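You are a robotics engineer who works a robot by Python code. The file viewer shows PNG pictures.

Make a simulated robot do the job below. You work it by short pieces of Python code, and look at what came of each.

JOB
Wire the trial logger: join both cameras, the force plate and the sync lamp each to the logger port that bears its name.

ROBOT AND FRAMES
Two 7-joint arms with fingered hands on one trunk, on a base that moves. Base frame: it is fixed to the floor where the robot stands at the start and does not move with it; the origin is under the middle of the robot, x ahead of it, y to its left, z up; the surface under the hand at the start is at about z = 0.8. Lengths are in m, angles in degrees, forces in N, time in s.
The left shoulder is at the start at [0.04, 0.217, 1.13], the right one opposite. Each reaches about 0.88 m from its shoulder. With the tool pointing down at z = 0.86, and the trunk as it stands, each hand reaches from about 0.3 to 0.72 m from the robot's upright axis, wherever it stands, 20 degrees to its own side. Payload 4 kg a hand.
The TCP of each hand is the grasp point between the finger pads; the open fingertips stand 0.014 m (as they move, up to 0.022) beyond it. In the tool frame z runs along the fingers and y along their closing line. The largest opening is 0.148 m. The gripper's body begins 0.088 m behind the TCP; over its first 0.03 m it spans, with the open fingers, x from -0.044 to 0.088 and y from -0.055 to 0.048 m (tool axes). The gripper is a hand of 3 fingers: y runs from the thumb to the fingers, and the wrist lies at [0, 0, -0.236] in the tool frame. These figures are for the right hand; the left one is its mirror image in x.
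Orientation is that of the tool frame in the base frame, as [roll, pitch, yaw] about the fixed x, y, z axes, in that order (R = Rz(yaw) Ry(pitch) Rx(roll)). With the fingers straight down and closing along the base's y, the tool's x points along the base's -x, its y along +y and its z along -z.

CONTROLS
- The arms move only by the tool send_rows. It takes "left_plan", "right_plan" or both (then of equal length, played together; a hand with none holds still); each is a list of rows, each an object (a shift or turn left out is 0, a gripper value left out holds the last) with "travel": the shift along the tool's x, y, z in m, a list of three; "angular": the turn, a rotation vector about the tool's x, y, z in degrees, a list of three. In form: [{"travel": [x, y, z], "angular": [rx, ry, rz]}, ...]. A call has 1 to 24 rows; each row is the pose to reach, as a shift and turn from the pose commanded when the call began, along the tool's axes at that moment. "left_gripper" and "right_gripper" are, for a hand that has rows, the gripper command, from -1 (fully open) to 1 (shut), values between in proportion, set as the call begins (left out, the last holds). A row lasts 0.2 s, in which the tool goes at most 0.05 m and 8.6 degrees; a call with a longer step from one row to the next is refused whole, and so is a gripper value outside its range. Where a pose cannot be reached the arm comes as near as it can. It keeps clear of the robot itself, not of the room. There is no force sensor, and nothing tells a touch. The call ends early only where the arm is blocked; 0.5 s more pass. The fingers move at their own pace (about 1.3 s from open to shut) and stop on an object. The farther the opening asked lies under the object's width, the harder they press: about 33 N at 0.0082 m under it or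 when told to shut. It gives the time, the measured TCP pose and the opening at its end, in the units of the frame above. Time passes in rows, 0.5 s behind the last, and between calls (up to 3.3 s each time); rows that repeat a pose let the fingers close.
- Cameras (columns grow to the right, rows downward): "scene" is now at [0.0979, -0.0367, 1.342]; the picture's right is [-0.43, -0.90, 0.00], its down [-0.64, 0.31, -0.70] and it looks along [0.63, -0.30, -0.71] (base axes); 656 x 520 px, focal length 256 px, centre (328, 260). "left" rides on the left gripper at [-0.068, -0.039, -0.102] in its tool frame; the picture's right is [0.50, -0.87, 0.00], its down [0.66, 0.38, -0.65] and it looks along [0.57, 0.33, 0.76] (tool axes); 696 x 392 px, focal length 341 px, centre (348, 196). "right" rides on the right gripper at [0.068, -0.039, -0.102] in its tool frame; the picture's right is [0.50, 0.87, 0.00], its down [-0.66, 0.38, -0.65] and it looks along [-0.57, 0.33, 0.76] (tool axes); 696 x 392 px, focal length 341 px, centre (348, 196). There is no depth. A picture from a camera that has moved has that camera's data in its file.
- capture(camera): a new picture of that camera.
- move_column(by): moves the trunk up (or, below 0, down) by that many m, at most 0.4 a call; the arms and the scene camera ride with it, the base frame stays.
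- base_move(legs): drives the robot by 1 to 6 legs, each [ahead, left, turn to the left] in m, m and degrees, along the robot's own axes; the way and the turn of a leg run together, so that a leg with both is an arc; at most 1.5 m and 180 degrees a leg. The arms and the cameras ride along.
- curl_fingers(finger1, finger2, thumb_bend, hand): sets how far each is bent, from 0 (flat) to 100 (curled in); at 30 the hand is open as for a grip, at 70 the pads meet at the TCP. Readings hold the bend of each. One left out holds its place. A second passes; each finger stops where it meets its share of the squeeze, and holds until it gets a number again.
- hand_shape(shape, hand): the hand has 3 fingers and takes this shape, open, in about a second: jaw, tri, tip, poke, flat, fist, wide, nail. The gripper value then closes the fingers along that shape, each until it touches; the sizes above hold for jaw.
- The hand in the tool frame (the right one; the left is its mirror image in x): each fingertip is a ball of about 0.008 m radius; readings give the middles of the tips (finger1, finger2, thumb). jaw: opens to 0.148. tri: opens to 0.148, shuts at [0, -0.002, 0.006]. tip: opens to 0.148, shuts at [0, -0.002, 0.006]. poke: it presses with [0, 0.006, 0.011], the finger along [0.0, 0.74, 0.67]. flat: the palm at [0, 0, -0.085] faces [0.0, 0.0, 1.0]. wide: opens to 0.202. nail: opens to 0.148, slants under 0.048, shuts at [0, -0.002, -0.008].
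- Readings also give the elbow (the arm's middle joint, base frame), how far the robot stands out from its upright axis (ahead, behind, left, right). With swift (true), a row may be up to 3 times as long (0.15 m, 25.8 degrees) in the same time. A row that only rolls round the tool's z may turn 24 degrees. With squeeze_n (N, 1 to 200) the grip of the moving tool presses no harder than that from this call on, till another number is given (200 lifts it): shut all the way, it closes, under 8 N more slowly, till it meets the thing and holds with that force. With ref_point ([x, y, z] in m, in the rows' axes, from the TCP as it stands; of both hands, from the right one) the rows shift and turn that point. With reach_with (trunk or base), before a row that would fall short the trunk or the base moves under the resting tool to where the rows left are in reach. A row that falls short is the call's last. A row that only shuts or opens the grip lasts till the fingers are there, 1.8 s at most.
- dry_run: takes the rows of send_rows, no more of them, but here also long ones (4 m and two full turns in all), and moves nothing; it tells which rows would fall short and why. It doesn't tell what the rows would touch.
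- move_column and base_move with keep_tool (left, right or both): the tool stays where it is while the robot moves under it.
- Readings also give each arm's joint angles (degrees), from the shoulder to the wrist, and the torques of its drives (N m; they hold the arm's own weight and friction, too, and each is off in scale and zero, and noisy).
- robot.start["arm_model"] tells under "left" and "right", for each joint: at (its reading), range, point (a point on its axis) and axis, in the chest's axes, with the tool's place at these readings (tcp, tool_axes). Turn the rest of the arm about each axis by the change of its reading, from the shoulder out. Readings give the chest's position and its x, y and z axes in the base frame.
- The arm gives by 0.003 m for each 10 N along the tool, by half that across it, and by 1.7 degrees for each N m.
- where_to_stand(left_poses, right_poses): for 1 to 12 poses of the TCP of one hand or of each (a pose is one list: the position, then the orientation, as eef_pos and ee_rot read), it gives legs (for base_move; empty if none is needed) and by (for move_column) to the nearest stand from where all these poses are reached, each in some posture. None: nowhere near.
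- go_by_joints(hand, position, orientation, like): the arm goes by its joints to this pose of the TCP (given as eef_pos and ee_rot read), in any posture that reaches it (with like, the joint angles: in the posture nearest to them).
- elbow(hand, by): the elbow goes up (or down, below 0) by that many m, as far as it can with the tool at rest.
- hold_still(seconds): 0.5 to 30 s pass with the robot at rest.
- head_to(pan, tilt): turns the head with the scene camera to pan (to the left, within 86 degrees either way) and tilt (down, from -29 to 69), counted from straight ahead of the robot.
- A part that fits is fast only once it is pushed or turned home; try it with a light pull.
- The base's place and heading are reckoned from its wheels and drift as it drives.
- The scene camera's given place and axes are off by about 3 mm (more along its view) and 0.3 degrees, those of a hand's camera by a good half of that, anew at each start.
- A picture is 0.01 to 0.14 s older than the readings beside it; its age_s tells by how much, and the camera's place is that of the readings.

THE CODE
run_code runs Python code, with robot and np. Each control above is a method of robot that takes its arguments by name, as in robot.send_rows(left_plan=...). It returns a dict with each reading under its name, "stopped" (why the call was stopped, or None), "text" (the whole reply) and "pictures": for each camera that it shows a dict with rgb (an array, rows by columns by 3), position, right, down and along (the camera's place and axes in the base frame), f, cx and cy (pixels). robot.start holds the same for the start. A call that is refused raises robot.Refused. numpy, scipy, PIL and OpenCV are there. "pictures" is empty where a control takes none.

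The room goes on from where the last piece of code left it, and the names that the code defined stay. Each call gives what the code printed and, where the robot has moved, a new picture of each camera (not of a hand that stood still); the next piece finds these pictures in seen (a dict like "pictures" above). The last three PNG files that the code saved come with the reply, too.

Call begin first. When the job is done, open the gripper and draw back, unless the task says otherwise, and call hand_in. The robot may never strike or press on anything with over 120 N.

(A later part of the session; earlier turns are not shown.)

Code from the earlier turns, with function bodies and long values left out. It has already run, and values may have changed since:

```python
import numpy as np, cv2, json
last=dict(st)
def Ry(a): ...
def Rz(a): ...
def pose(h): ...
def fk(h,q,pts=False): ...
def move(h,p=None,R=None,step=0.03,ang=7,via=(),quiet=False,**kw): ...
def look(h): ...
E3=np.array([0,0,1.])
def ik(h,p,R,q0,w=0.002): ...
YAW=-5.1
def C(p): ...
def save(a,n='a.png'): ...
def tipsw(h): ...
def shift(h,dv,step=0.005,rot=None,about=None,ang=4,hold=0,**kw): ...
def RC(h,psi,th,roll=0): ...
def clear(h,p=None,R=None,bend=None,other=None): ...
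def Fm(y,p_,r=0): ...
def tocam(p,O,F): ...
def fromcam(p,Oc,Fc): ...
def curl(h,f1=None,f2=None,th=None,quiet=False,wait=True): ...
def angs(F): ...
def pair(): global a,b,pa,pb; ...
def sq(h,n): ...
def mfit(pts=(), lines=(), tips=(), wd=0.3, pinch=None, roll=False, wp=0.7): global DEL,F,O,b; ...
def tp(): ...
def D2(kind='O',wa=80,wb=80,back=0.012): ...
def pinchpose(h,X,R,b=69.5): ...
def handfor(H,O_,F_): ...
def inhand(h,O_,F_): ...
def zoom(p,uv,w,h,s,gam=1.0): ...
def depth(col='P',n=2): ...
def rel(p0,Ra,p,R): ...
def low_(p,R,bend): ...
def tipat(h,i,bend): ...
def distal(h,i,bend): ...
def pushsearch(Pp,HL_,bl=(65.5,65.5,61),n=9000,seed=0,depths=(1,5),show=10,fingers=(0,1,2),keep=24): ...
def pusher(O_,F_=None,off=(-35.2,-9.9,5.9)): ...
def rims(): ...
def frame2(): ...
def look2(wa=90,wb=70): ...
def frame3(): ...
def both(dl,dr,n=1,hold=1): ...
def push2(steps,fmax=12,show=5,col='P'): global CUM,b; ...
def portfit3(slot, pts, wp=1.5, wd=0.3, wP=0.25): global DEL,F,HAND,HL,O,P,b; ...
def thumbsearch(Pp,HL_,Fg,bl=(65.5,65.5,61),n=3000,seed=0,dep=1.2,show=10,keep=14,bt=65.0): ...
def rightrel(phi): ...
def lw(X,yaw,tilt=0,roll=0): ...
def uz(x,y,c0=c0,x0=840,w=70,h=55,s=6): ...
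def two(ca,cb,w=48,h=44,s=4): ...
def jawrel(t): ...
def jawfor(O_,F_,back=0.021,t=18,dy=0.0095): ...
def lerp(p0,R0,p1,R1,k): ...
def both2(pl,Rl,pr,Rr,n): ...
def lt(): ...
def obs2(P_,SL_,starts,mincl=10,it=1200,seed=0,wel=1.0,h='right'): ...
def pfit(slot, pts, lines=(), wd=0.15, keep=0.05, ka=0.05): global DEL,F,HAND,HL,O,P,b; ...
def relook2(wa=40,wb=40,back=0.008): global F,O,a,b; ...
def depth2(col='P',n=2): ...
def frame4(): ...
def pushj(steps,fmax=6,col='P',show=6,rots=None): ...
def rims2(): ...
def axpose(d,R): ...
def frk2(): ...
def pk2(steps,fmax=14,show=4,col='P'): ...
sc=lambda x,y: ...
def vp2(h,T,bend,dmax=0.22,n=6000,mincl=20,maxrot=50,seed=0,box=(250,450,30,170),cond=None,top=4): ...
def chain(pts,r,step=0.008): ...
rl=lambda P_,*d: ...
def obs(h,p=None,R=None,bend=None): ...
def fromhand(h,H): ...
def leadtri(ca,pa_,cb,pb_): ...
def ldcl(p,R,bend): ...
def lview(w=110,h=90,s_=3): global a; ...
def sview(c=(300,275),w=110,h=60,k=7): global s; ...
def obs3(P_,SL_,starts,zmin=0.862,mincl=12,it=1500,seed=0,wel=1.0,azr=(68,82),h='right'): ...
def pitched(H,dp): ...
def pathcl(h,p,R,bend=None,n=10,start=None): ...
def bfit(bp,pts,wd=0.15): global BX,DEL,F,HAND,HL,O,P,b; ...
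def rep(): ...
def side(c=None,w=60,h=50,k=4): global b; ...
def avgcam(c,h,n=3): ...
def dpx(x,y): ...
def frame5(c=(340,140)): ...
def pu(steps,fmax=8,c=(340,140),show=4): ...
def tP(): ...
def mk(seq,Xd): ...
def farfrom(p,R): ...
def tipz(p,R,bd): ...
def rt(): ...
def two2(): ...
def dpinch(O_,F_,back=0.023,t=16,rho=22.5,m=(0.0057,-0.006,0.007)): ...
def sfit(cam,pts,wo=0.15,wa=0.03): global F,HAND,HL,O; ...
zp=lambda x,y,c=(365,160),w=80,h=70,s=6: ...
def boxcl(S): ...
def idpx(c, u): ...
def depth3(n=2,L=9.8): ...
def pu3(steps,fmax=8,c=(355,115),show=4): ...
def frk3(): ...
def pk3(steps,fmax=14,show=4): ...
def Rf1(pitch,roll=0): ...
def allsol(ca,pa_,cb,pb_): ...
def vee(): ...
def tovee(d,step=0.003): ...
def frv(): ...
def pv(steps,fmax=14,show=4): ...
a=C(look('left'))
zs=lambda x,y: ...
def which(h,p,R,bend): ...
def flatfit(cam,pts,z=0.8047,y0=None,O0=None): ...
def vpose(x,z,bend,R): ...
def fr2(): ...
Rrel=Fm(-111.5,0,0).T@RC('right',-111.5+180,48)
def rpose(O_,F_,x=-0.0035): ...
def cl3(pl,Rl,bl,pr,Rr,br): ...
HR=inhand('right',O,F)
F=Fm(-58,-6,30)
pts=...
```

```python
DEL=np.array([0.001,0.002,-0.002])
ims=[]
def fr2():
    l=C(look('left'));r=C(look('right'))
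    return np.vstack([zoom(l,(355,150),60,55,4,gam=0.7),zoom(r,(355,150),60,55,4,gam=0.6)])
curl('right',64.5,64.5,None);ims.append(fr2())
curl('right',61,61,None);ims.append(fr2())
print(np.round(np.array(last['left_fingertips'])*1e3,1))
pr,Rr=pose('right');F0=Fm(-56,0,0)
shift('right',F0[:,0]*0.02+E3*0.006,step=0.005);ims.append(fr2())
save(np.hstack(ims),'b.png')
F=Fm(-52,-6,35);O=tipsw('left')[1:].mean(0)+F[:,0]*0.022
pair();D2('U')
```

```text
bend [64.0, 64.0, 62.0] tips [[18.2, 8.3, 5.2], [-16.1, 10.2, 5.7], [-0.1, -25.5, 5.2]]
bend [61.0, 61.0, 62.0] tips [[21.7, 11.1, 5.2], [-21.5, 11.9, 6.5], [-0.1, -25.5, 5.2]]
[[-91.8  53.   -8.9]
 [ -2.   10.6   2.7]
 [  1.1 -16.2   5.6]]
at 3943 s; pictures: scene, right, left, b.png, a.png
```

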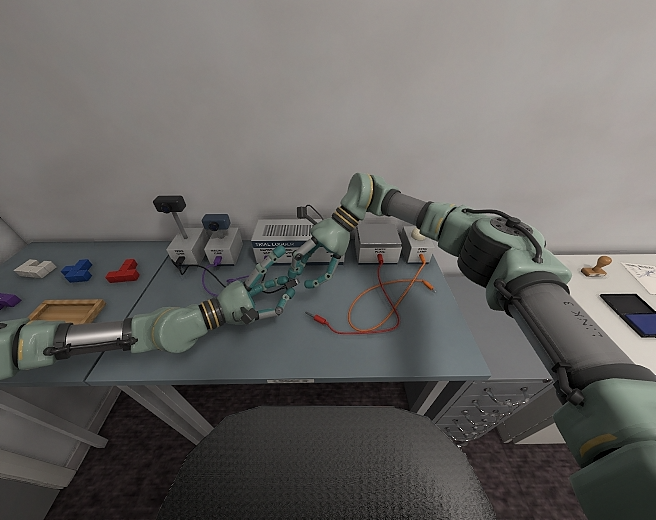

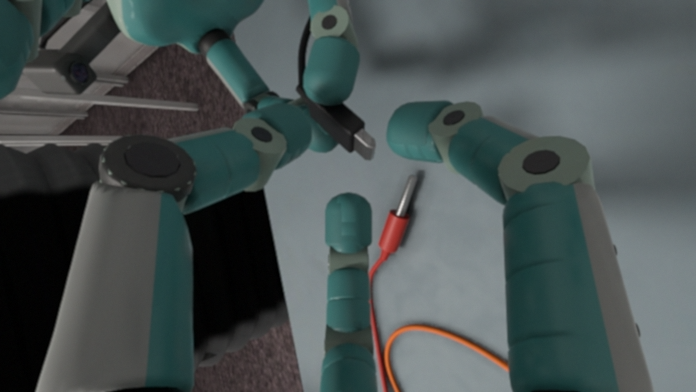

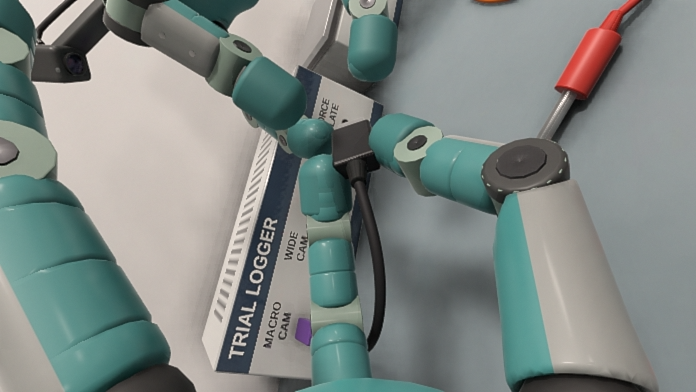

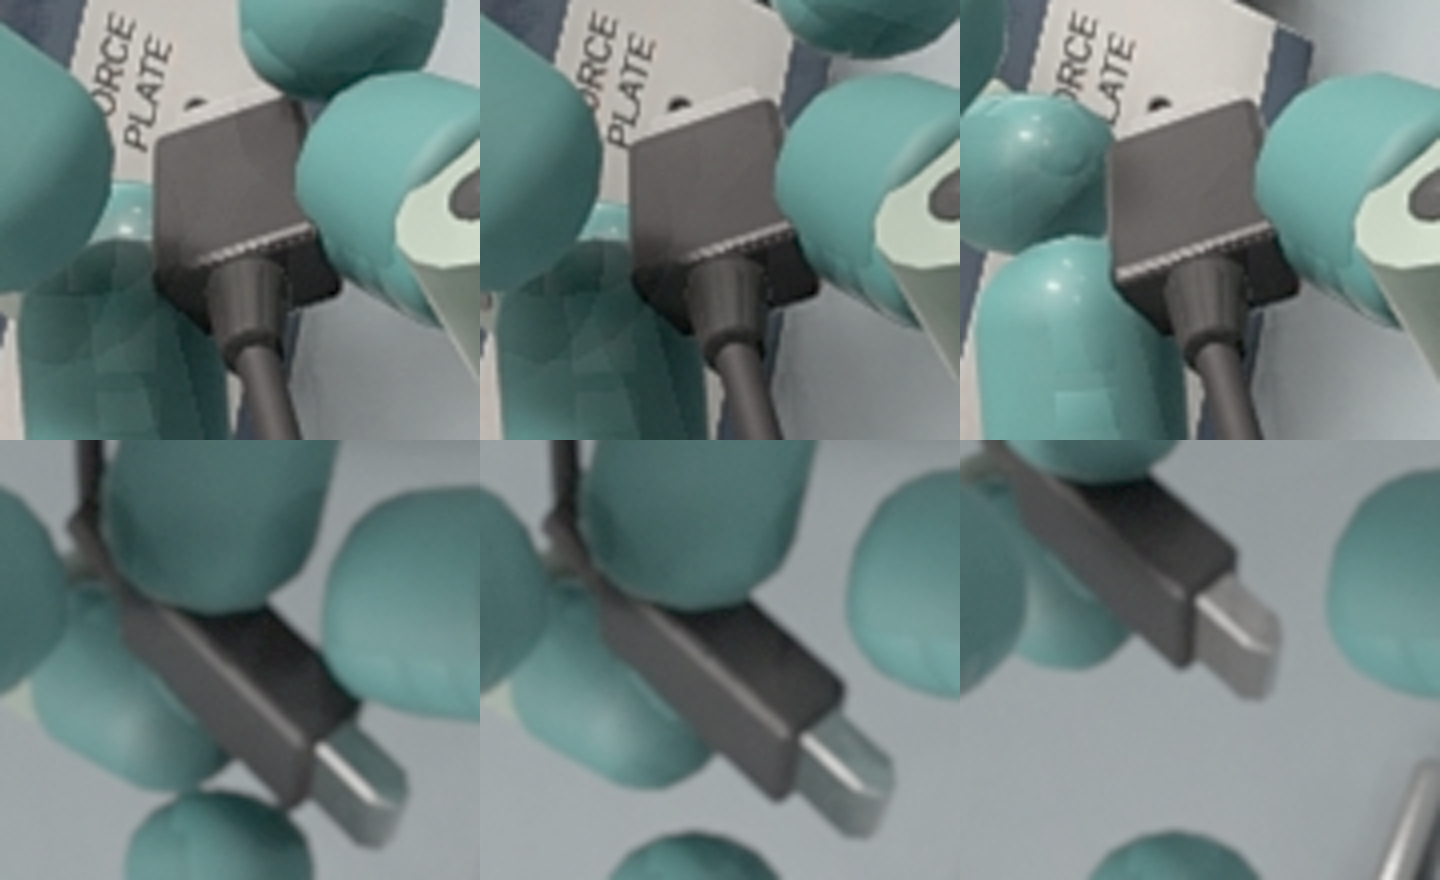

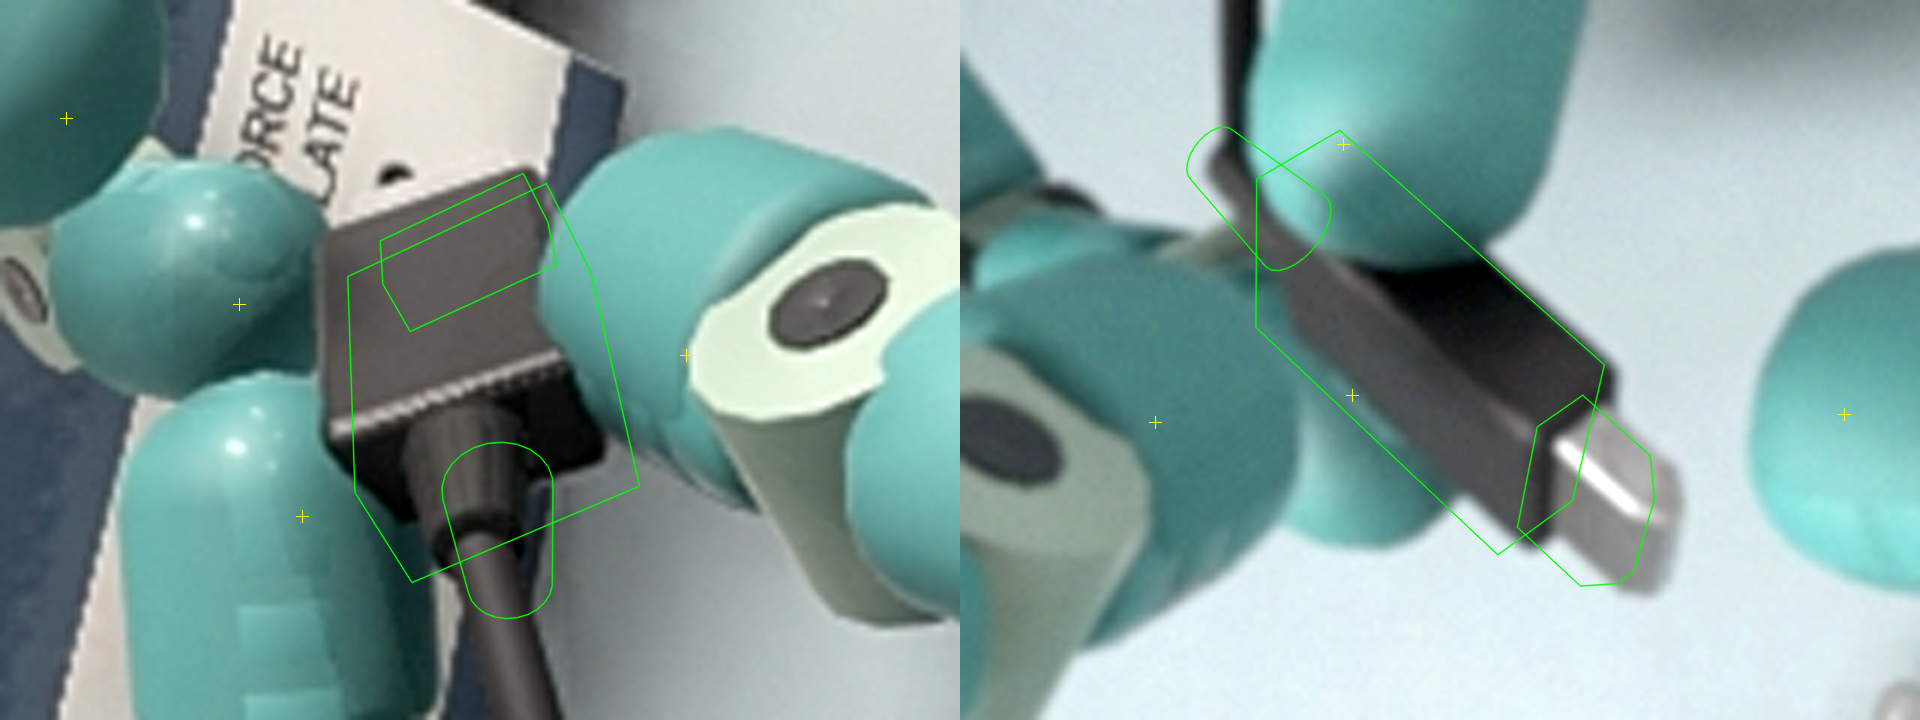

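```python
pts=[(330,437,(-28,7.5,3.6)),(315,232,(0,7.5,3.6)),(535,166,(0,-7.5,3.6)),(565,358,(-28,-7.5,3.6),0.6),(606,458,(-28,-7.5,-3.6)),(400,518,(-28,7.5,-3.6),0.6),(478,548,(-38,0,0),0.7),
(1547,428,(0,7.5,3.6)),(1532,547,(0,-7.5,3.6)),(1617,370,(0,7.5,-3.6)),(1652,520,(9.8,6,2.25)),(1648,597,(9.8,-6,2.25)),(1682,478,(9.8,6,-2.25),0.6),(1235,165,(-38,0,0),0.5)]
mfit(pts,tips=[(215,280,0.3),(1385,150,0.3)],roll=True,wd=0.25)
HL=inhand('left',O,F);HAND=tocam(a,O,F);print(O,DEL);rep()
D2('U')
q=np.array(last['left_joint angles'])
y0,p0_,r0=angs(F)
for tgt in [(-70,0,-90),(-76,0,-90),(-76,0,90),(-60,0,90)]:
    q=np.array(last['left_joint angles']);print(tgt)
    for s_ in (0.25,0.5,0.75,1):
        Fk=Fm(y0+(tgt[0]-y0)*s_,p0_+(tgt[1]-p0_)*s_,r0+(tgt[2]-r0)*s_);p_,R_=handfor(HL,O,Fk);q,e_,m_=ik('left',p_,R_,q);print('  ',np.round(q),round(e_,3),round(m_),clear('left',p_,R_))
```

```text
d [-2.2 -0.8  3.9] dO [-0.7 -1.1  2.9] ypr [-50.7  -5.9  42.5] res [ 1.   0.2  2.   0.3 -1.7  0.   0.5  0.4 -0.6 -0.2 -2.4  1.1  0.6 -1.  -1.1  0.4  0.7 -0.7 -0.5  0.   0.4 -0.3 -0.9  1.2  1.8  0.1 -0.4 -0.3 -0.3 -0.6  0.7
 -1.1]
right tips [[18.2, 20.6, -4.4], [14.8, -14.2, 21.0], [-11.3, 19.6, 26.3]] 
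left tips [[-33.6, 72.5, 75.0], [-22.6, 12.8, -4.4], [-21.8, -14.3, -2.2]]
[ 0.532  -0.2034  0.8996] [-0.0012  0.0012  0.0019]
z in D [ 1.   -0.07  0.05] y [ 0.08  0.98 -0.19] {'desk': -32, 'WC': 19, 'other': 302}
(-70, 0, -90)
   [  62.   56.  -97.  109. -111.  -22.  -81.] 0.0 35 {'desk': 50, 'L1': 144, 'other': 16}
   [  65.   55. -102.  105. -117.  -32.  -38.] 0.0 39 {'desk': 34, 'L1': 90, 'other': 9}
   [  65.   54. -103.  102. -119.  -38.    1.] 0.0 42 {'desk': 24, 'L1': 71, 'other': 3}
   [  67.   53. -105.  100. -121.  -42.   39.] 0.0 42 {'desk': 14, 'L1': 91, 'other': 2}
(-76, 0, -90)
   [  65.   56. -100.  108. -114.  -25.  -76.] 0.0 36 {'desk': 50, 'L1': 142, 'other': 16}
   [  68.   54. -106.  102. -121.  -37.  -30.] 0.0 41 {'desk': 34, 'L1': 87, 'other': 9}
   [  69.   52. -108.   97. -124.  -44.   11.] 0.0 39 {'desk': 24, 'L1': 66, 'other': 3}
   [  71.   51. -110.   94. -127.  -50.   52.] 0.0 37 {'desk': 14, 'L1': 85, 'other': 2}
(-76, 0, 90)
   [  66.   57.  -98.  110. -119.  -17. -118.] 0.0 34 {'desk': 61, 'L1': 143, 'other': 18}
   [  76.   55. -110.  104. -128.  -29. -113.] 0.0 36 {'desk': 55, 'L1': 133, 'other': 17}
   [  80.   52. -115.   98. -134.  -39. -113.] 0.0 30 {'desk': 50, 'L1': 126, 'other': 16}
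   [  81.   49. -117.   91. -138.  -49. -115.] 0.0 26 {'desk': 47, 'L1': 121, 'other': 16}
(-60, 0, 90)
   [  50.   57.  -77.  113. -120.   -5. -129.] 0.0 31 {'desk': 61, 'L1': 148, 'other': 18}
   [  57.   57.  -86.  112. -123.  -11. -132.] 0.0 32 {'desk': 55, 'L1': 144, 'other': 17}
   [  60.   57.  -90.  110. -128.  -15. -137.] 0.0 34 {'desk': 50, 'L1': 142, 'other': 15}
   [  61.   57.  -92.  108. -133.  -19. -142.] 0.0 30 {'desk': 47, 'L1': 142, 'other': 14}
at 3943 s; pictures: a.png
```

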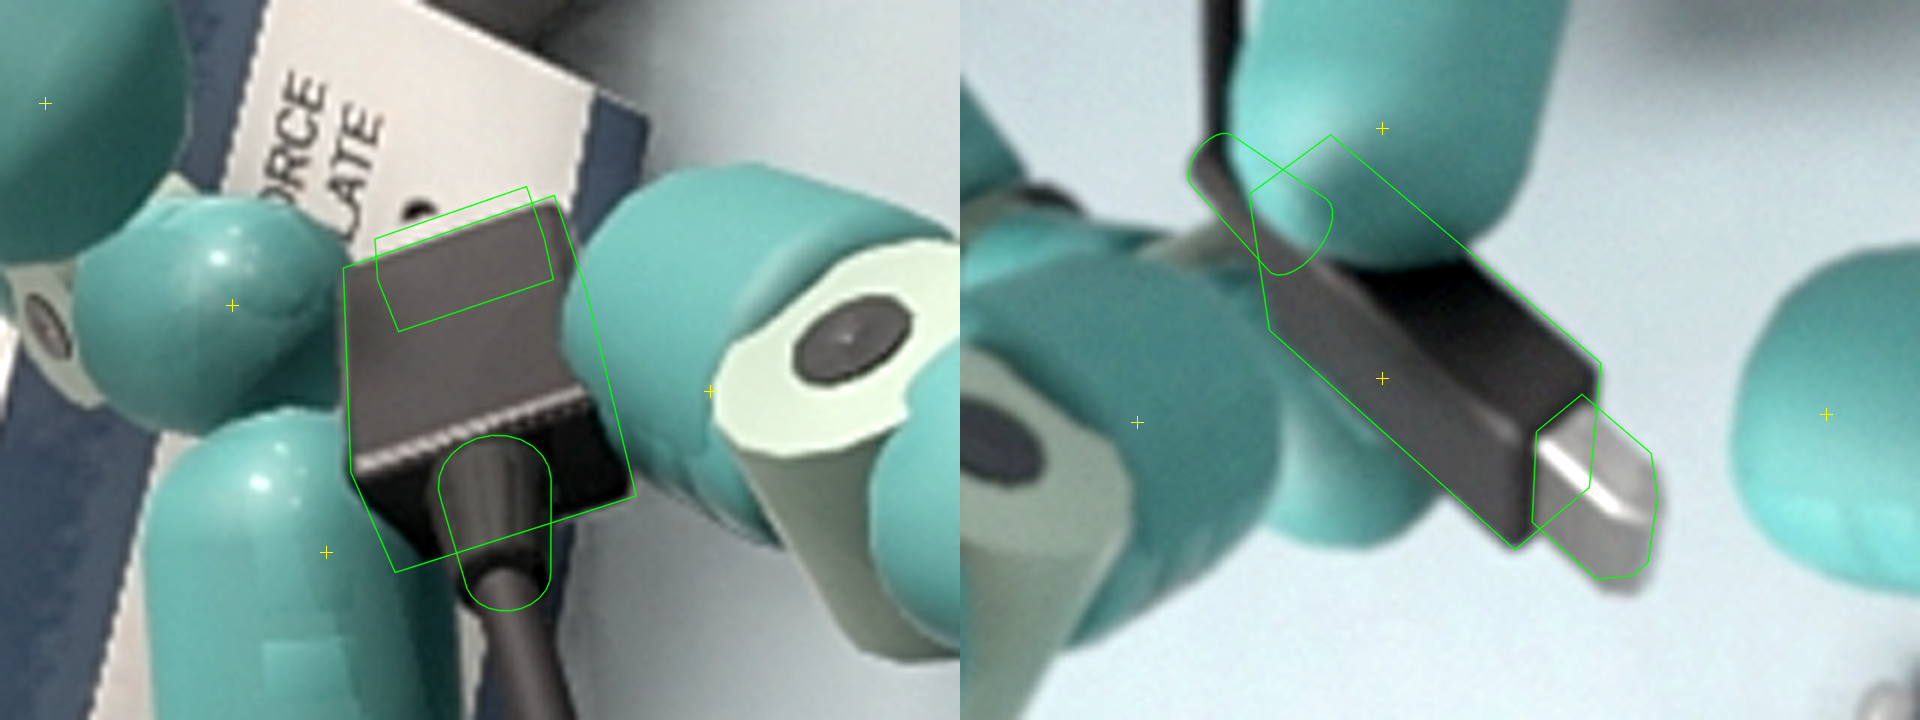

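```python
X=np.array([0.53,-0.205,0.905])
for yw in (-60,-68):
    Fq=Fm(yw,0,90);p_,R_=handfor(HL,X,Fq);q,e_,m_=ik('left',p_,R_,np.array(last['left_joint angles']))
    Rr_=RC('right',yw+180,48);pr_=pinchpose('right',X-Fq[:,0]*0.007+E3*0.001,Rr_,69);qr,er,mr=ik('right',pr_,Rr_,np.array(last['right_joint angles']))
    p2,R2=dpinch(X,Fq,back=0.0235,t=17,rho=22.5);q2,e2,m2=ik('left',p2,R2,q)
    print(yw,np.round(q),round(m_),'R',np.round(qr),round(mr),'L2',np.round(q2),round(e2,3),round(m2),clear('left',p2,R2,(43,64,64)))
    for th in (20,5,60):
        print('   th',th,cl3(p_,R_,(43,68,65),pr_,Rr_,(68,68,th)),cl3(p2,R2,(43,66,64),pr_,Rr_,(68,68,th)))
```

```text
Traceback (most recent call last):
  File "code929", line 4, in <module>
    Rr_=RC('right',yw+180,48);pr_=pinchpose('right',X-Fq[:,0]*0.007+E3*0.001,Rr_,69);qr,er,mr=ik('right',pr_,Rr_,np.array(last['right_joint angles']))
  File "code30", line 9, in RC
    def RC(h,psi,th,roll=0): return Rt(h,psi,th,-60 if h=='right' else 60,roll)
                                    ~~^^^^^^^^^^^^^^^^^^^^^^^^^^^^^^^^^^^^^^^^^
  File "code6", line 4, in Rt
    def Rt(h,psi,th,phi,roll=0): return Rz(psi+YAW)@Rx(roll)@Ry(-th)@Rz(phi)@R0[h]
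                                                                             ~~^^^
IndexError: only integers, slices (`:`), ellipsis (`...`), numpy.newaxis (`None`) and integer or boolean arrays are valid indices
at 3943 s; pictures: none, as the robot has not moved
```

```python
R0r=(Rz(68.5+YAW)@Ry(-48)@Rz(-60)).T@Fm(-111.5,0,0)@Rrel
R0={'right':R0r,'left':np.diag([1,-1,1.])@R0r@np.diag([-1,1,1.])};print(np.round(R0r,3),np.round(R0['left'],3))
for yw in (-60,-68):
    Fq=Fm(yw,0,90);p_,R_=handfor(HL,X,Fq);q,e_,m_=ik('left',p_,R_,np.array(last['left_joint angles']))
    Rr_=RC('right',yw+180,48);pr_=pinchpose('right',X-Fq[:,0]*0.007+E3*0.001,Rr_,69);qr,er,mr=ik('right',pr_,Rr_,np.array(last['right_joint angles']))
    p2,R2=dpinch(X,Fq,back=0.0235,t=17,rho=22.5);q2,e2,m2=ik('left',p2,R2,q)
    print(yw,np.round(q),round(m_),'R',np.round(qr),round(mr),'L2',np.round(q2),round(e2,3),round(m2),clear('left',p2,R2,(43,64,64)))
    for th in (20,5,60):
        print('   th',th,cl3(p_,R_,(43,68,65),pr_,Rr_,(68,68,th)),cl3(p2,R2,(43,66,64),pr_,Rr_,(68,68,th)))
```

```text
[[ 0.866 -0.5    0.   ]
 [-0.5   -0.866 -0.   ]
 [ 0.     0.    -1.   ]] [[-0.866 -0.5    0.   ]
 [-0.5    0.866  0.   ]
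 [-0.     0.    -1.   ]]
-60 [  61.   57.  -91.  109. -133.  -17. -143.] 29 R [  81.   11.  -83.   59.  -81.   93. -107.] 34 L2 [  21.   48.  -43.  119. -164.    9. -172.] 0.288 0 {'desk': 13, 'L1': 162, 'other': 1}
   th 20 (25, -5, 44) (19, 2, 55)
   th 5 (25, -5, 55) (19, 2, 67)
   th 60 (20, -5, 56) (19, -14, 62)
-68 [  76.   54. -110.  101. -134.  -34. -128.] 30 R [ 79.  15. -81.  68. -81.  83. -92.] 38 L2 [  25.   50.  -49.  118. -163.    4. -171.] 0.0 1 {'desk': 13, 'L1': 159, 'other': 1}
   th 20 (25, -5, 44) (19, 2, 55)
   th 5 (25, -5, 55) (19, 2, 67)
   th 60 (19, -5, 56) (19, -14, 62)
at 3943 s; pictures: none, as the robot has not moved
```

```python
X=np.array([0.53,-0.205,0.915])
for yw,ro in [(-76,90),(-84,90),(-60,-90),(-68,-90)]:
    Fq=Fm(yw,0,ro);q=np.array(last['left_joint angles'])
    for s_ in (0.25,0.5,0.75,1):
        Fk=Fm(y0+(yw-y0)*s_,p0_*(1-s_),r0+(ro-r0)*s_);p_,R_=handfor(HL,X,Fk);q,e_,m_=ik('left',p_,R_,q)
    Rr_=RC('right',yw+180,48);pr_=pinchpose('right',X-Fq[:,0]*0.007+E3*0.001,Rr_,69);qr,er,mr=ik('right',pr_,Rr_,np.array(last['right_joint angles']))
    p2,R2=dpinch(X,Fq,back=0.0235,t=17,rho=22.5);q2=q.copy()
    for s_ in (0.33,0.66,1): q2,e2,m2=ik('left',*lerp(p_,R_,p2,R2,s_),q2)
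    print(yw,ro,np.round(q),round(m_),clear('left',p_,R_,(43,68,65)),'R',round(mr),'L2',np.round(q2),round(e2,3),round(m2),clear('left',p2,R2,(43,64,64)),np.round(fk('left',q2,True)[2][3],2))
    print('   ',cl3(p_,R_,(43,68,65),pr_,Rr_,(68,68,20)),cl3(p2,R2,(43,66,64),pr_,Rr_,(68,68,20)))
```

```text
-76 90 [  83.   50. -118.   94. -138.  -47. -114.] 26 {'desk': 62, 'L1': 124, 'other': 5} R 42 L2 [  41.   56.  -67.  113. -154.  -10. -165.] 0.0 7 {'desk': 23, 'L1': 157, 'other': 1} [0.25 0.26 0.97]
    (25, -5, 44) (19, 3, 55)
-84 90 [  85.   45. -120.   84. -140.  -61. -103.] 24 {'desk': 62, 'L1': 115, 'other': 5} R 45 L2 [  59.   57.  -88.  105. -146.  -26. -159.] 0.0 13 {'desk': 23, 'L1': 154, 'other': 2} [0.29 0.25 1.02]
    (25, -5, 44) (18, 3, 55)
-60 -90 [  53.   56.  -88.  111. -104.  -26.    8.] 33 {'desk': 38, 'L1': 126, 'other': -5} R 34 L2 [  79.   50. -116.   93. -132.  -50.   26.] 0.0 31 {'desk': 55, 'L1': 96, 'other': -2} [0.34 0.22 1.07]
    (33, -3, 60) (23, 2, 60)
-68 -90 [  66.   55. -103.  104. -118.  -37.   33.] 40 {'desk': 38, 'L1': 121, 'other': -4} R 38 L2 [  81.   46. -118.   84. -136.  -63.   39.] 0.0 28 {'desk': 55, 'L1': 89, 'other': -1} [0.35 0.2  1.07]
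    (33, -3, 60) (23, 2, 60)
at 3943 s; pictures: none, as the robot has not moved
```

```python
Fq=Fm(-82,0,90);X=np.array([0.53,-0.205,0.918])
Rr_=RC('right',-82+180,48);pr_=pinchpose('right',X-Fq[:,0]*0.009+E3*0.001,Rr_,69)
pr,Rr=pose('right')
move('right',pr+F0[:,0]*0.03+E3*0.03,Rr,step=0.01)
stR=(pr_+Fq[:,0]*0.055+E3*0.03,Rr_)
print(pathcl('right',*stR))
move('right',*stR,step=0.012,ang=4)
O,F=fromhand('left',HL);y0,p0_,r0=angs(F);O0=O.copy()
for s_ in (0.33,0.66,1):
    Fk=Fm(y0+(-82-y0)*s_,p0_*(1-s_),r0+(90-r0)*s_);p_,R_=handfor(HL,O0+(X-O0)*s_,Fk)
    print(clear('left',p_,R_));move('left',p_,R_,step=0.008,ang=3);print(last['left_elbow'],np.round(np.array(last['left_fingertips'])[1:]*1e3,1).tolist())
curl('right',62,62,20)
move('right',pr_+Fq[:,0]*0.028+E3*0.006,Rr_,step=0.008)
pair();O,F=fromcam(a,*HAND);D2('U');tp()
```

```text
right at [ 0.551  -0.2471  0.9445] err mm [-1.1 -2.8 -2. ] deg [ 0.  -0.1  0. ] q [87.6, 12.1, -88.9, 51.8, -77.0, 100.2, -121.8]
{'desk': 117, 'L1': 83, 'other': 34}
right at [ 0.5315 -0.2506  0.9581] err mm [-0.9  1.5  1.4] deg [ 0.2  0.  -0.1] q [84.1, 27.4, -82.7, 84.5, -79.8, 70.2, -70.3]
{'desk': 65, 'L1': 138, 'other': 36}
left at [ 0.5251 -0.1774  0.9075] err mm [-0.3  0.8  0.6] deg [-0.  -0.1 -0.2] q [80.5, 55.0, -115.9, 107.6, -115.5, -28.5, -116.4]
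[0.3128, 0.2436, 1.0809] [[-2.0, 10.6, 2.7], [1.1, -16.2, 5.6]]
{'desk': 63, 'L1': 125, 'other': 53}
left at [ 0.5296 -0.1796  0.913 ] err mm [ 0.2 -1.5 -0.5] deg [-0.   0.1 -0. ] q [86.3, 50.6, -122.7, 98.0, -129.2, -42.6, -108.3]
[0.336, 0.2253, 1.1023] [[-1.9, 11.4, 2.0], [1.1, -16.2, 5.6]]
{'desk': 65, 'L1': 120, 'other': 51}
left at [ 0.5325 -0.1775  0.9205] err mm [-0.6  1.3  0.3] deg [-0.2 -0.2 -0.1] q [86.6, 46.8, -122.6, 87.7, -136.7, -57.9, -107.9]
[0.3549, 0.2042, 1.1023] [[-1.9, 11.4, 2.0], [1.1, -16.2, 5.6]]
bend [62.0, 62.0, 31.0] tips [[19.3, 11.1, 6.6], [-19.4, 10.9, 5.7], [0.0, -95.6, -1.3]]
right at [ 0.5326 -0.225   0.9329] err mm [1.6 0.1 0.2] deg [0.  0.  0.1] q [81.9, 24.3, -83.5, 83.5, -81.3, 67.1, -68.6]
right tips [[22.4, 2.6, -17.9], [23.4, 3.3, 19.8], [-44.9, 91.8, 1.3]] 
left tips [[-34.3, 71.7, 76.7], [-23.7, 12.8, -3.0], [-22.3, -15.0, -0.5]]
at 3959 s; pictures: scene, right, left, a.png
```

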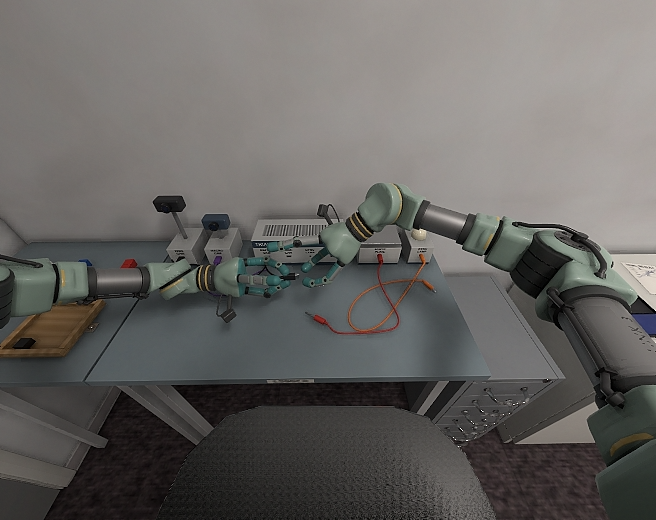

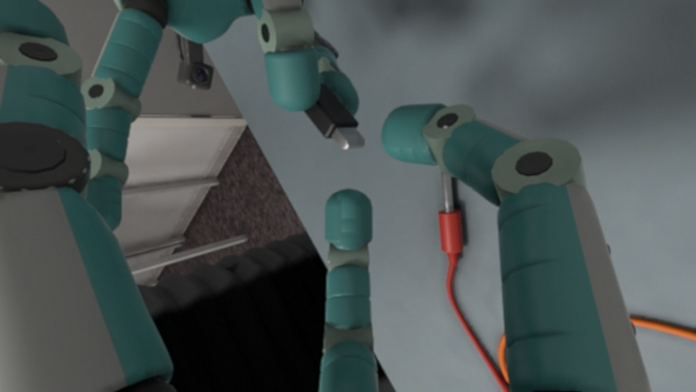

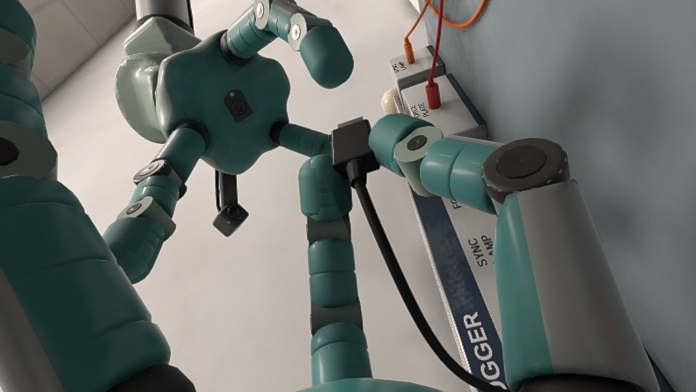

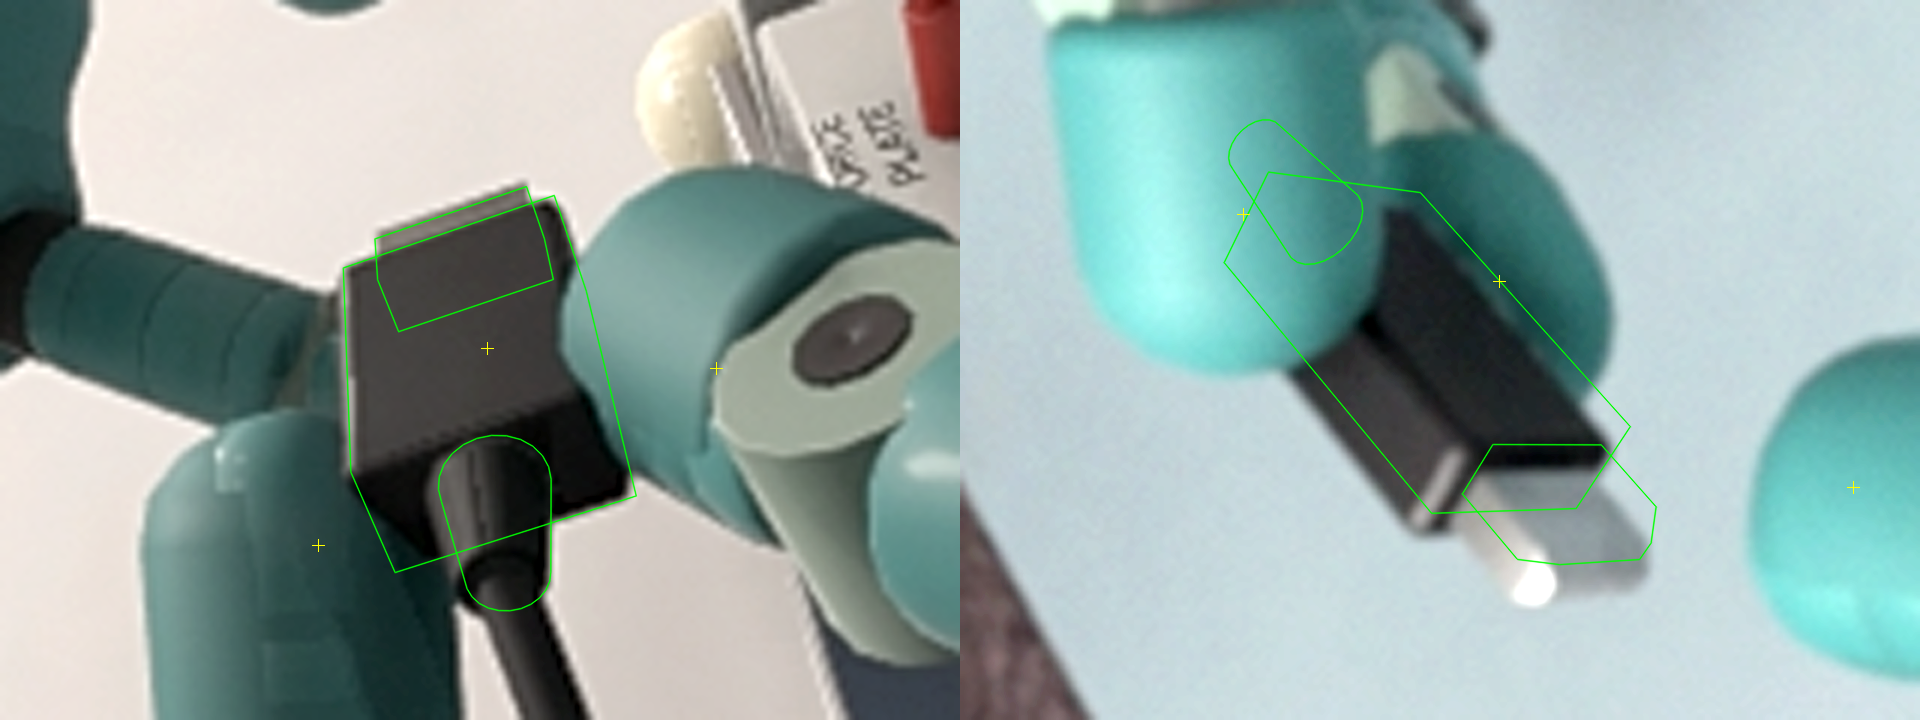

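```python
pts=[(350,472,(-28,7.5,3.6)),(340,268,(0,7.5,3.6)),(557,201,(0,-7.5,3.6)),(628,492,(-28,-7.5,-3.6)),(502,585,(-38,0,0),0.7),(378,236,(9.8,6,2.25)),(526,183,(9.8,-6,2.25)),
(1463,447,(0,7.5,-3.6)),(1417,532,(0,7.5,3.6)),(1612,455,(0,-7.5,-3.6)),(1532,592,(9.8,5.8,0)),(1648,572,(9.8,-6,-2.25))]
mfit(pts,tips=[(1235,245,0.3),(1490,285,0.2)],roll=True,wd=0.25)
HL=inhand('left',O,F);HAND=tocam(a,O,F);print(DEL)
yw,pt,ro=angs(F)
Rr_=F@Fm(0,0,90).T@RC('right',180,48)
pr_=pinchpose('right',O-DEL-F[:,0]*0.008,Rr_,68.5)
print(cl3(*pose('left'),None,pr_,Rr_,(64,64,20)))
move('right',pr_+F[:,0]*0.014,Rr_,step=0.005,ang=2)
curl('right',64.5,64.5,None)
move('right',pr_+F[:,0]*0.001,Rr_,step=0.003)
pair();O,F=fromcam(a,*HAND);D2('U');tp()
```

```text
d [ 1.   2.9 -2. ] dO [-0.8  2.1 -0.1] ypr [-80.6   0.1  89.4] res [ 0.8  0.7  1.6  1.3 -1.4  0.7 -0.2  0.3  0.2 -1.1 -0.8 -1.2 -0.4 -1.4 -0.1  1.3 -0.4  0.6 -2.1  0.2  0.8 -0.4  1.7 -2.1  0.   0.3  0.2  1. ]
right tips [[22.1, 0.8, -19.2], [22.2, 1.2, 18.5], [-45.6, 89.8, -0.5]] 
left tips [[-33.9, 71.0, 76.1], [-21.5, 12.9, -4.0], [-20.1, -14.9, -1.7]]
[-0.0002  0.0042 -0.0001]
(32, 0, 42)
right at [ 0.5304 -0.2131  0.9278] err mm [-1.   0.2  0.3] deg [0.1 0.3 0.2] q [81.6, 22.2, -83.8, 81.4, -80.8, 68.1, -70.3]
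bend [64.0, 64.0, 30.0] tips [[17.2, 9.2, 5.6], [-16.7, 9.7, 6.0], [-0.4, -100.2, -2.8]]
right at [ 0.5315 -0.1997  0.9266] err mm [ 1.1  0.6 -0.8] deg [ 0.1 -0.1  0.2] q [81.6, 20.6, -84.0, 81.2, -81.6, 67.0, -68.8]
right tips [[-4.4, -3.0, -17.7], [-4.2, -3.8, 16.2], [-71.2, 83.9, 0.4]] 
left tips [[-33.9, 71.0, 76.1], [-21.5, 12.9, -4.0], [-20.1, -14.9, -1.7]]
at 3965 s; pictures: scene, right, a.png
```

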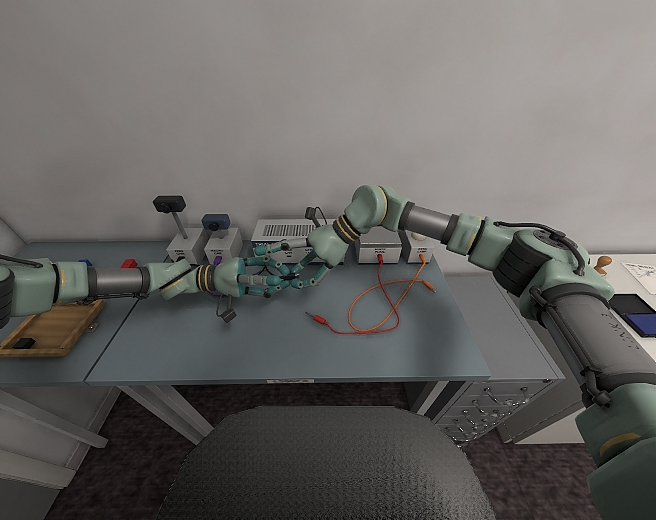

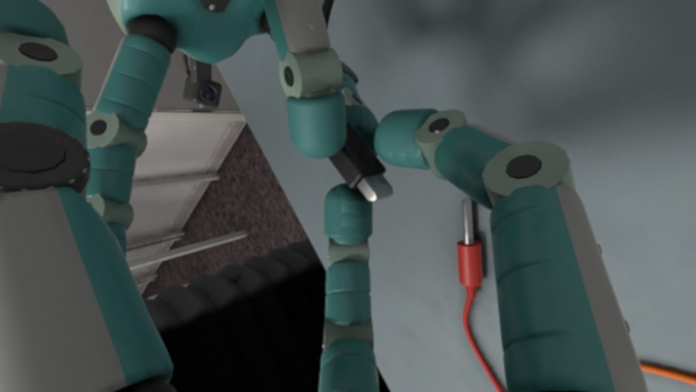

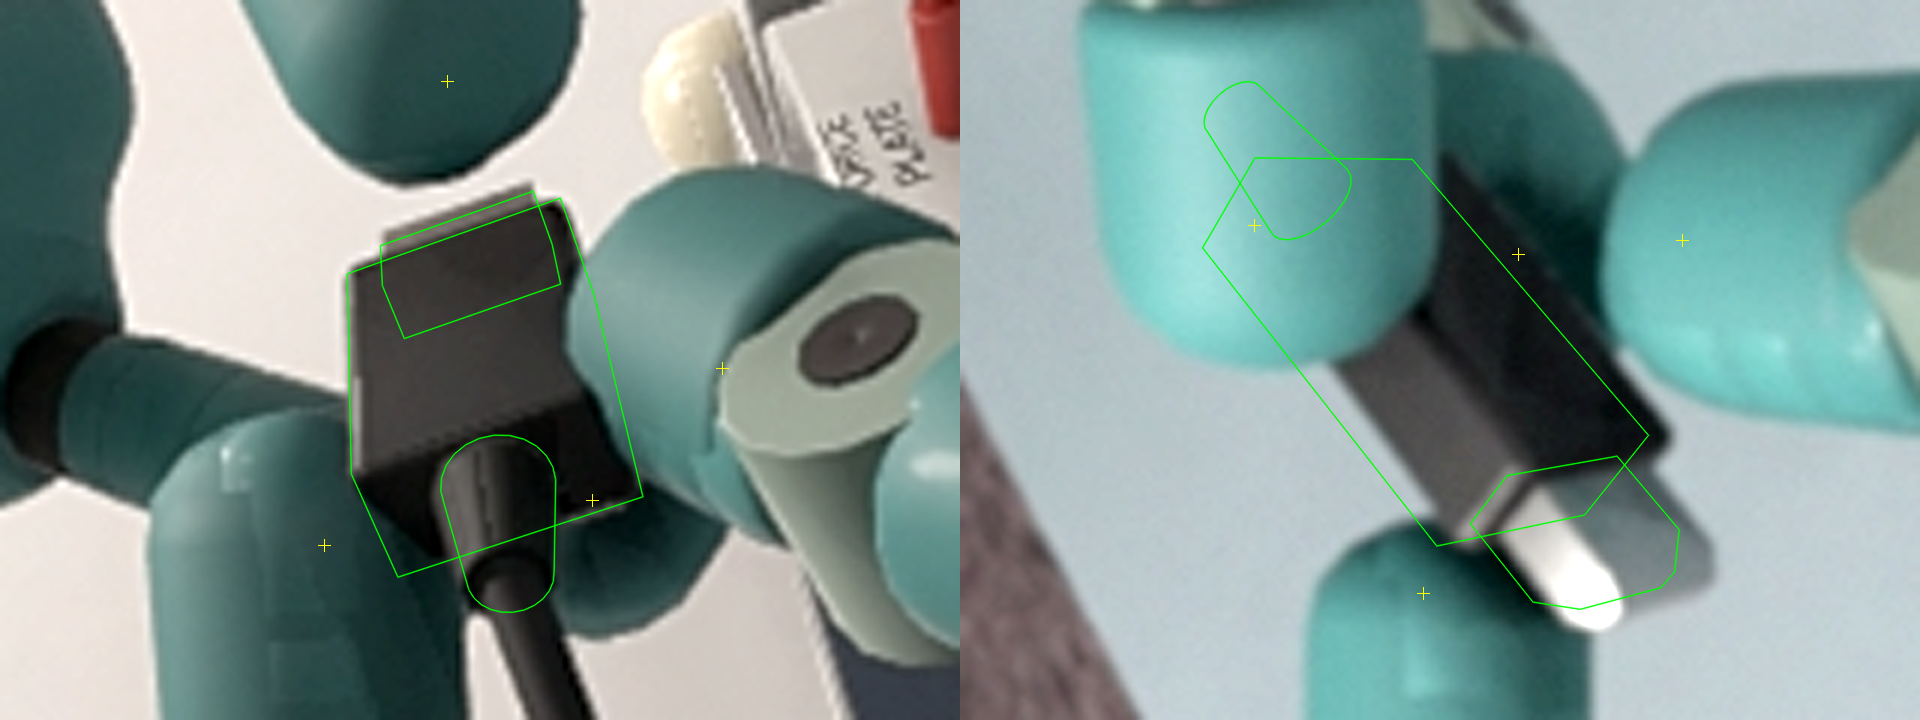

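```python
pts=[(356,472,(-28,7.5,3.6)),(346,268,(0,7.5,3.6)),(563,201,(0,-7.5,3.6)),(634,492,(-28,-7.5,-3.6)),(508,585,(-38,0,0),0.7),(384,236,(9.8,6,2.25)),(532,183,(9.8,-6,2.25)),
(1528,470,(0,7.5,-3.6)),(1468,548,(0,7.5,3.6)),(1672,440,(0,-7.5,-3.6)),(1597,612,(9.8,5.8,0)),(1716,572,(9.8,-6,-2.25))]
mfit(pts,tips=[(1270,235,0.3),(435,50,0.2)],roll=True,wd=0.3)
HAND=tocam(a,O,F)
T=(tipsw('right')[:2].mean(0)+DEL-O)@F
shift('right',F@np.array([-0.0055-T[0],-0.0025-T[1],-T[2]]),step=0.002)
curl('right',66.8,66.8,None);curl('right',69.1,69.1,None)
pair();O,F=fromcam(a,*HAND);D2('U');tp()
```

```text
d [-0.9  1.6  0.7] dO [-0.3  0.6 -0.1] ypr [-80.3   0.1  90.1] res [ 0.6  0.4  1.6  1.2 -1.1  0.8 -0.2  0.5  0.1 -1.2 -0.8 -1.2 -0.2 -1.2 -0.9 -0.3 -0.5 -0.3 -2.   0.5  1.1  1.   2.  -1.1  0.6 -0.1 -0.   1.1]
right tips [[-5.3, -2.5, -17.2], [-5.3, -2.8, 16.7], [-72.3, 84.6, -0.5]] 
left tips [[-33.7, 71.9, 74.9], [-20.9, 12.9, -4.5], [-19.5, -14.9, -1.9]]
bend [66.0, 66.0, 30.0] tips [[13.7, 7.6, 5.9], [-14.3, 7.5, 5.8], [-0.4, -100.2, -2.8]]
bend [67.0, 68.0, 30.0] tips [[11.5, 5.1, 6.9], [-10.3, 5.3, 6.9], [-0.4, -100.2, -2.8]]
right tips [[-8.3, 0.4, -12.8], [-8.2, 0.4, 9.0], [-71.8, 85.0, -1.7]] 
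left tips [[-33.8, 71.8, 75.0], [-21.7, 13.4, -3.7], [-19.6, -14.9, -1.8]]
at 3970 s; pictures: scene, right, a.png
```

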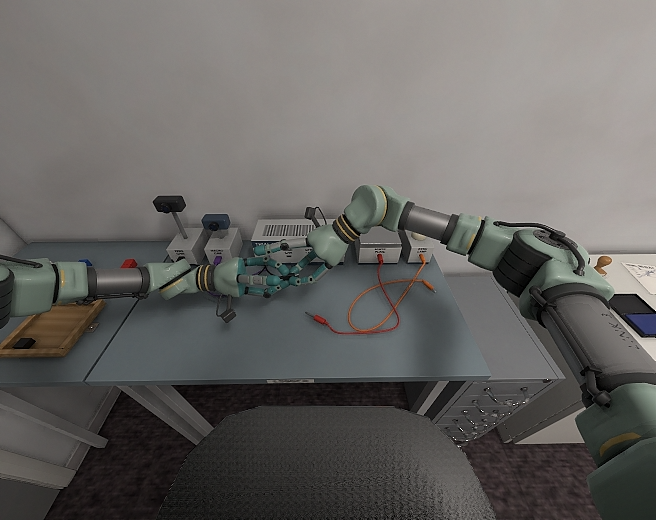

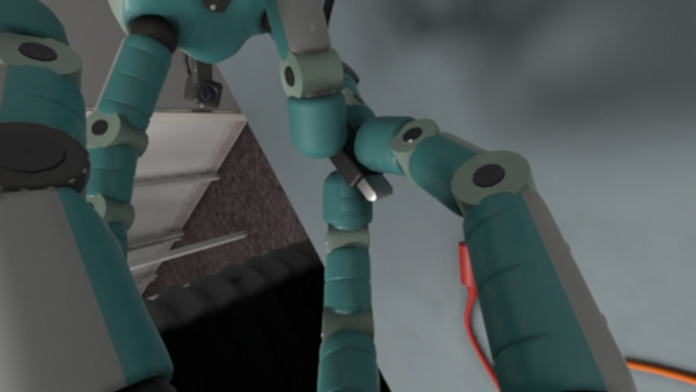

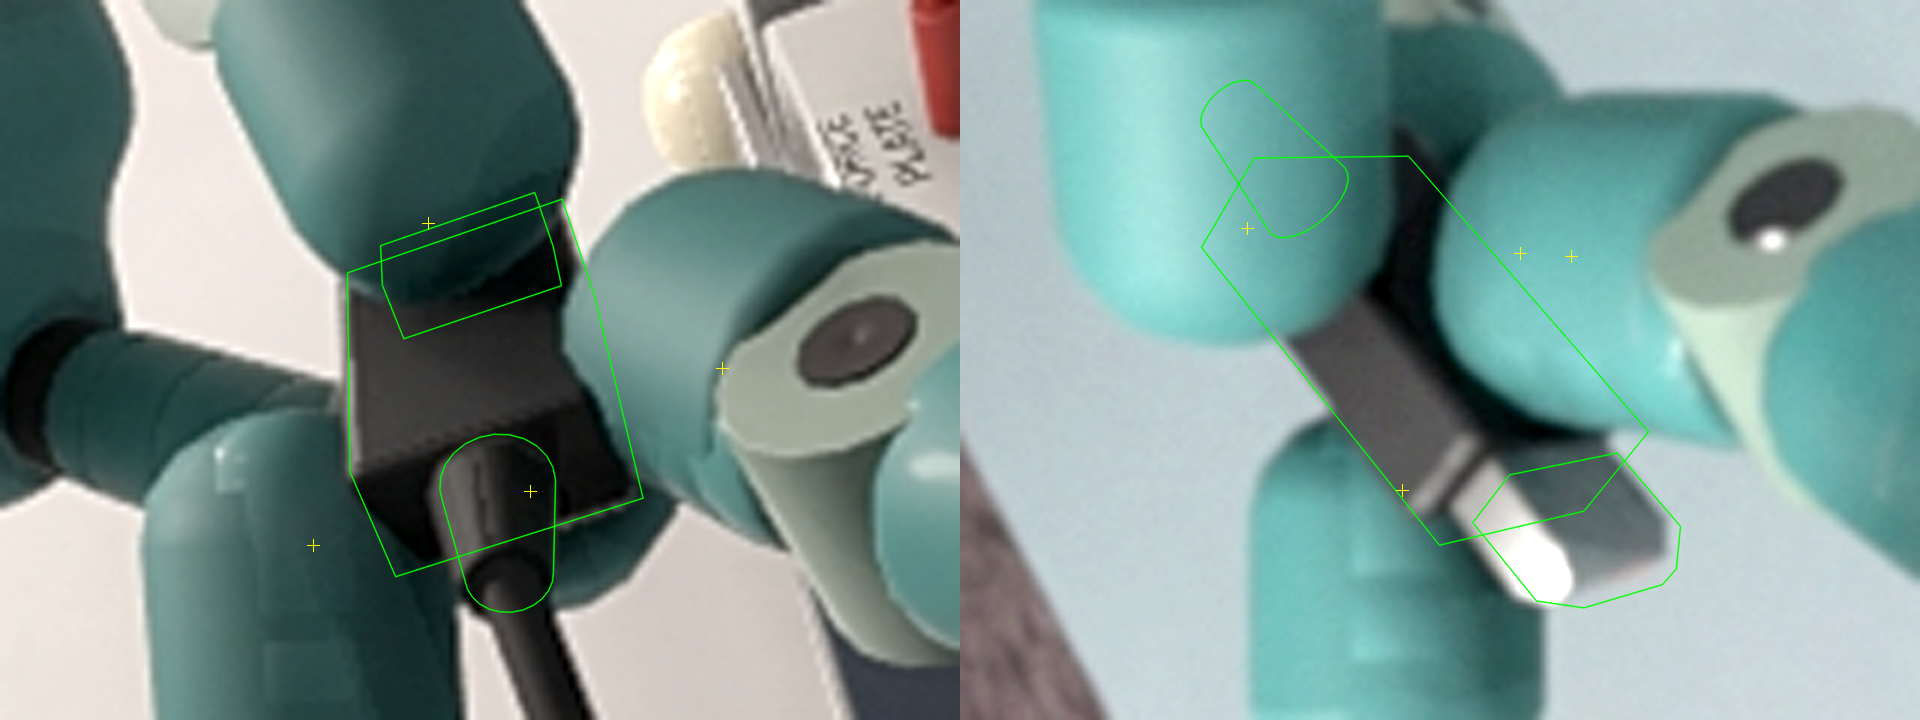

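```python
curl('left',None,63,62);tp()
curl('left',None,60,60);tp()
pair();D2('U');print(np.round(np.array(last['right_fingertips'])*1e3,1).tolist())
```

```text
bend [9.0, 63.0, 62.0] tips [[-91.8, 53.0, -8.9], [18.3, 11.1, 6.1], [-0.1, -22.4, 5.8]]
right tips [[-8.6, 0.4, -12.8], [-8.6, 0.4, 9.0], [-71.7, 85.4, -1.8]] 
left tips [[-33.4, 71.8, 74.9], [-15.3, 8.4, -23.9], [-19.6, -20.8, 0.4]]
bend [9.0, 60.0, 60.0] tips [[-91.8, 53.0, -8.9], [22.5, 13.1, 5.9], [-0.5, -26.7, 5.3]]
right tips [[-8.7, 0.4, -12.7], [-8.6, 0.4, 9.1], [-71.7, 85.4, -1.7]] 
left tips [[-33.4, 71.8, 74.9], [-15.1, 9.6, -28.4], [-20.5, -24.9, 1.6]]
[[11.5, 5.1, 6.9], [-10.3, 5.3, 6.9], [-0.4, -100.2, -2.8]]
at 3974 s; pictures: scene, left, a.png
```

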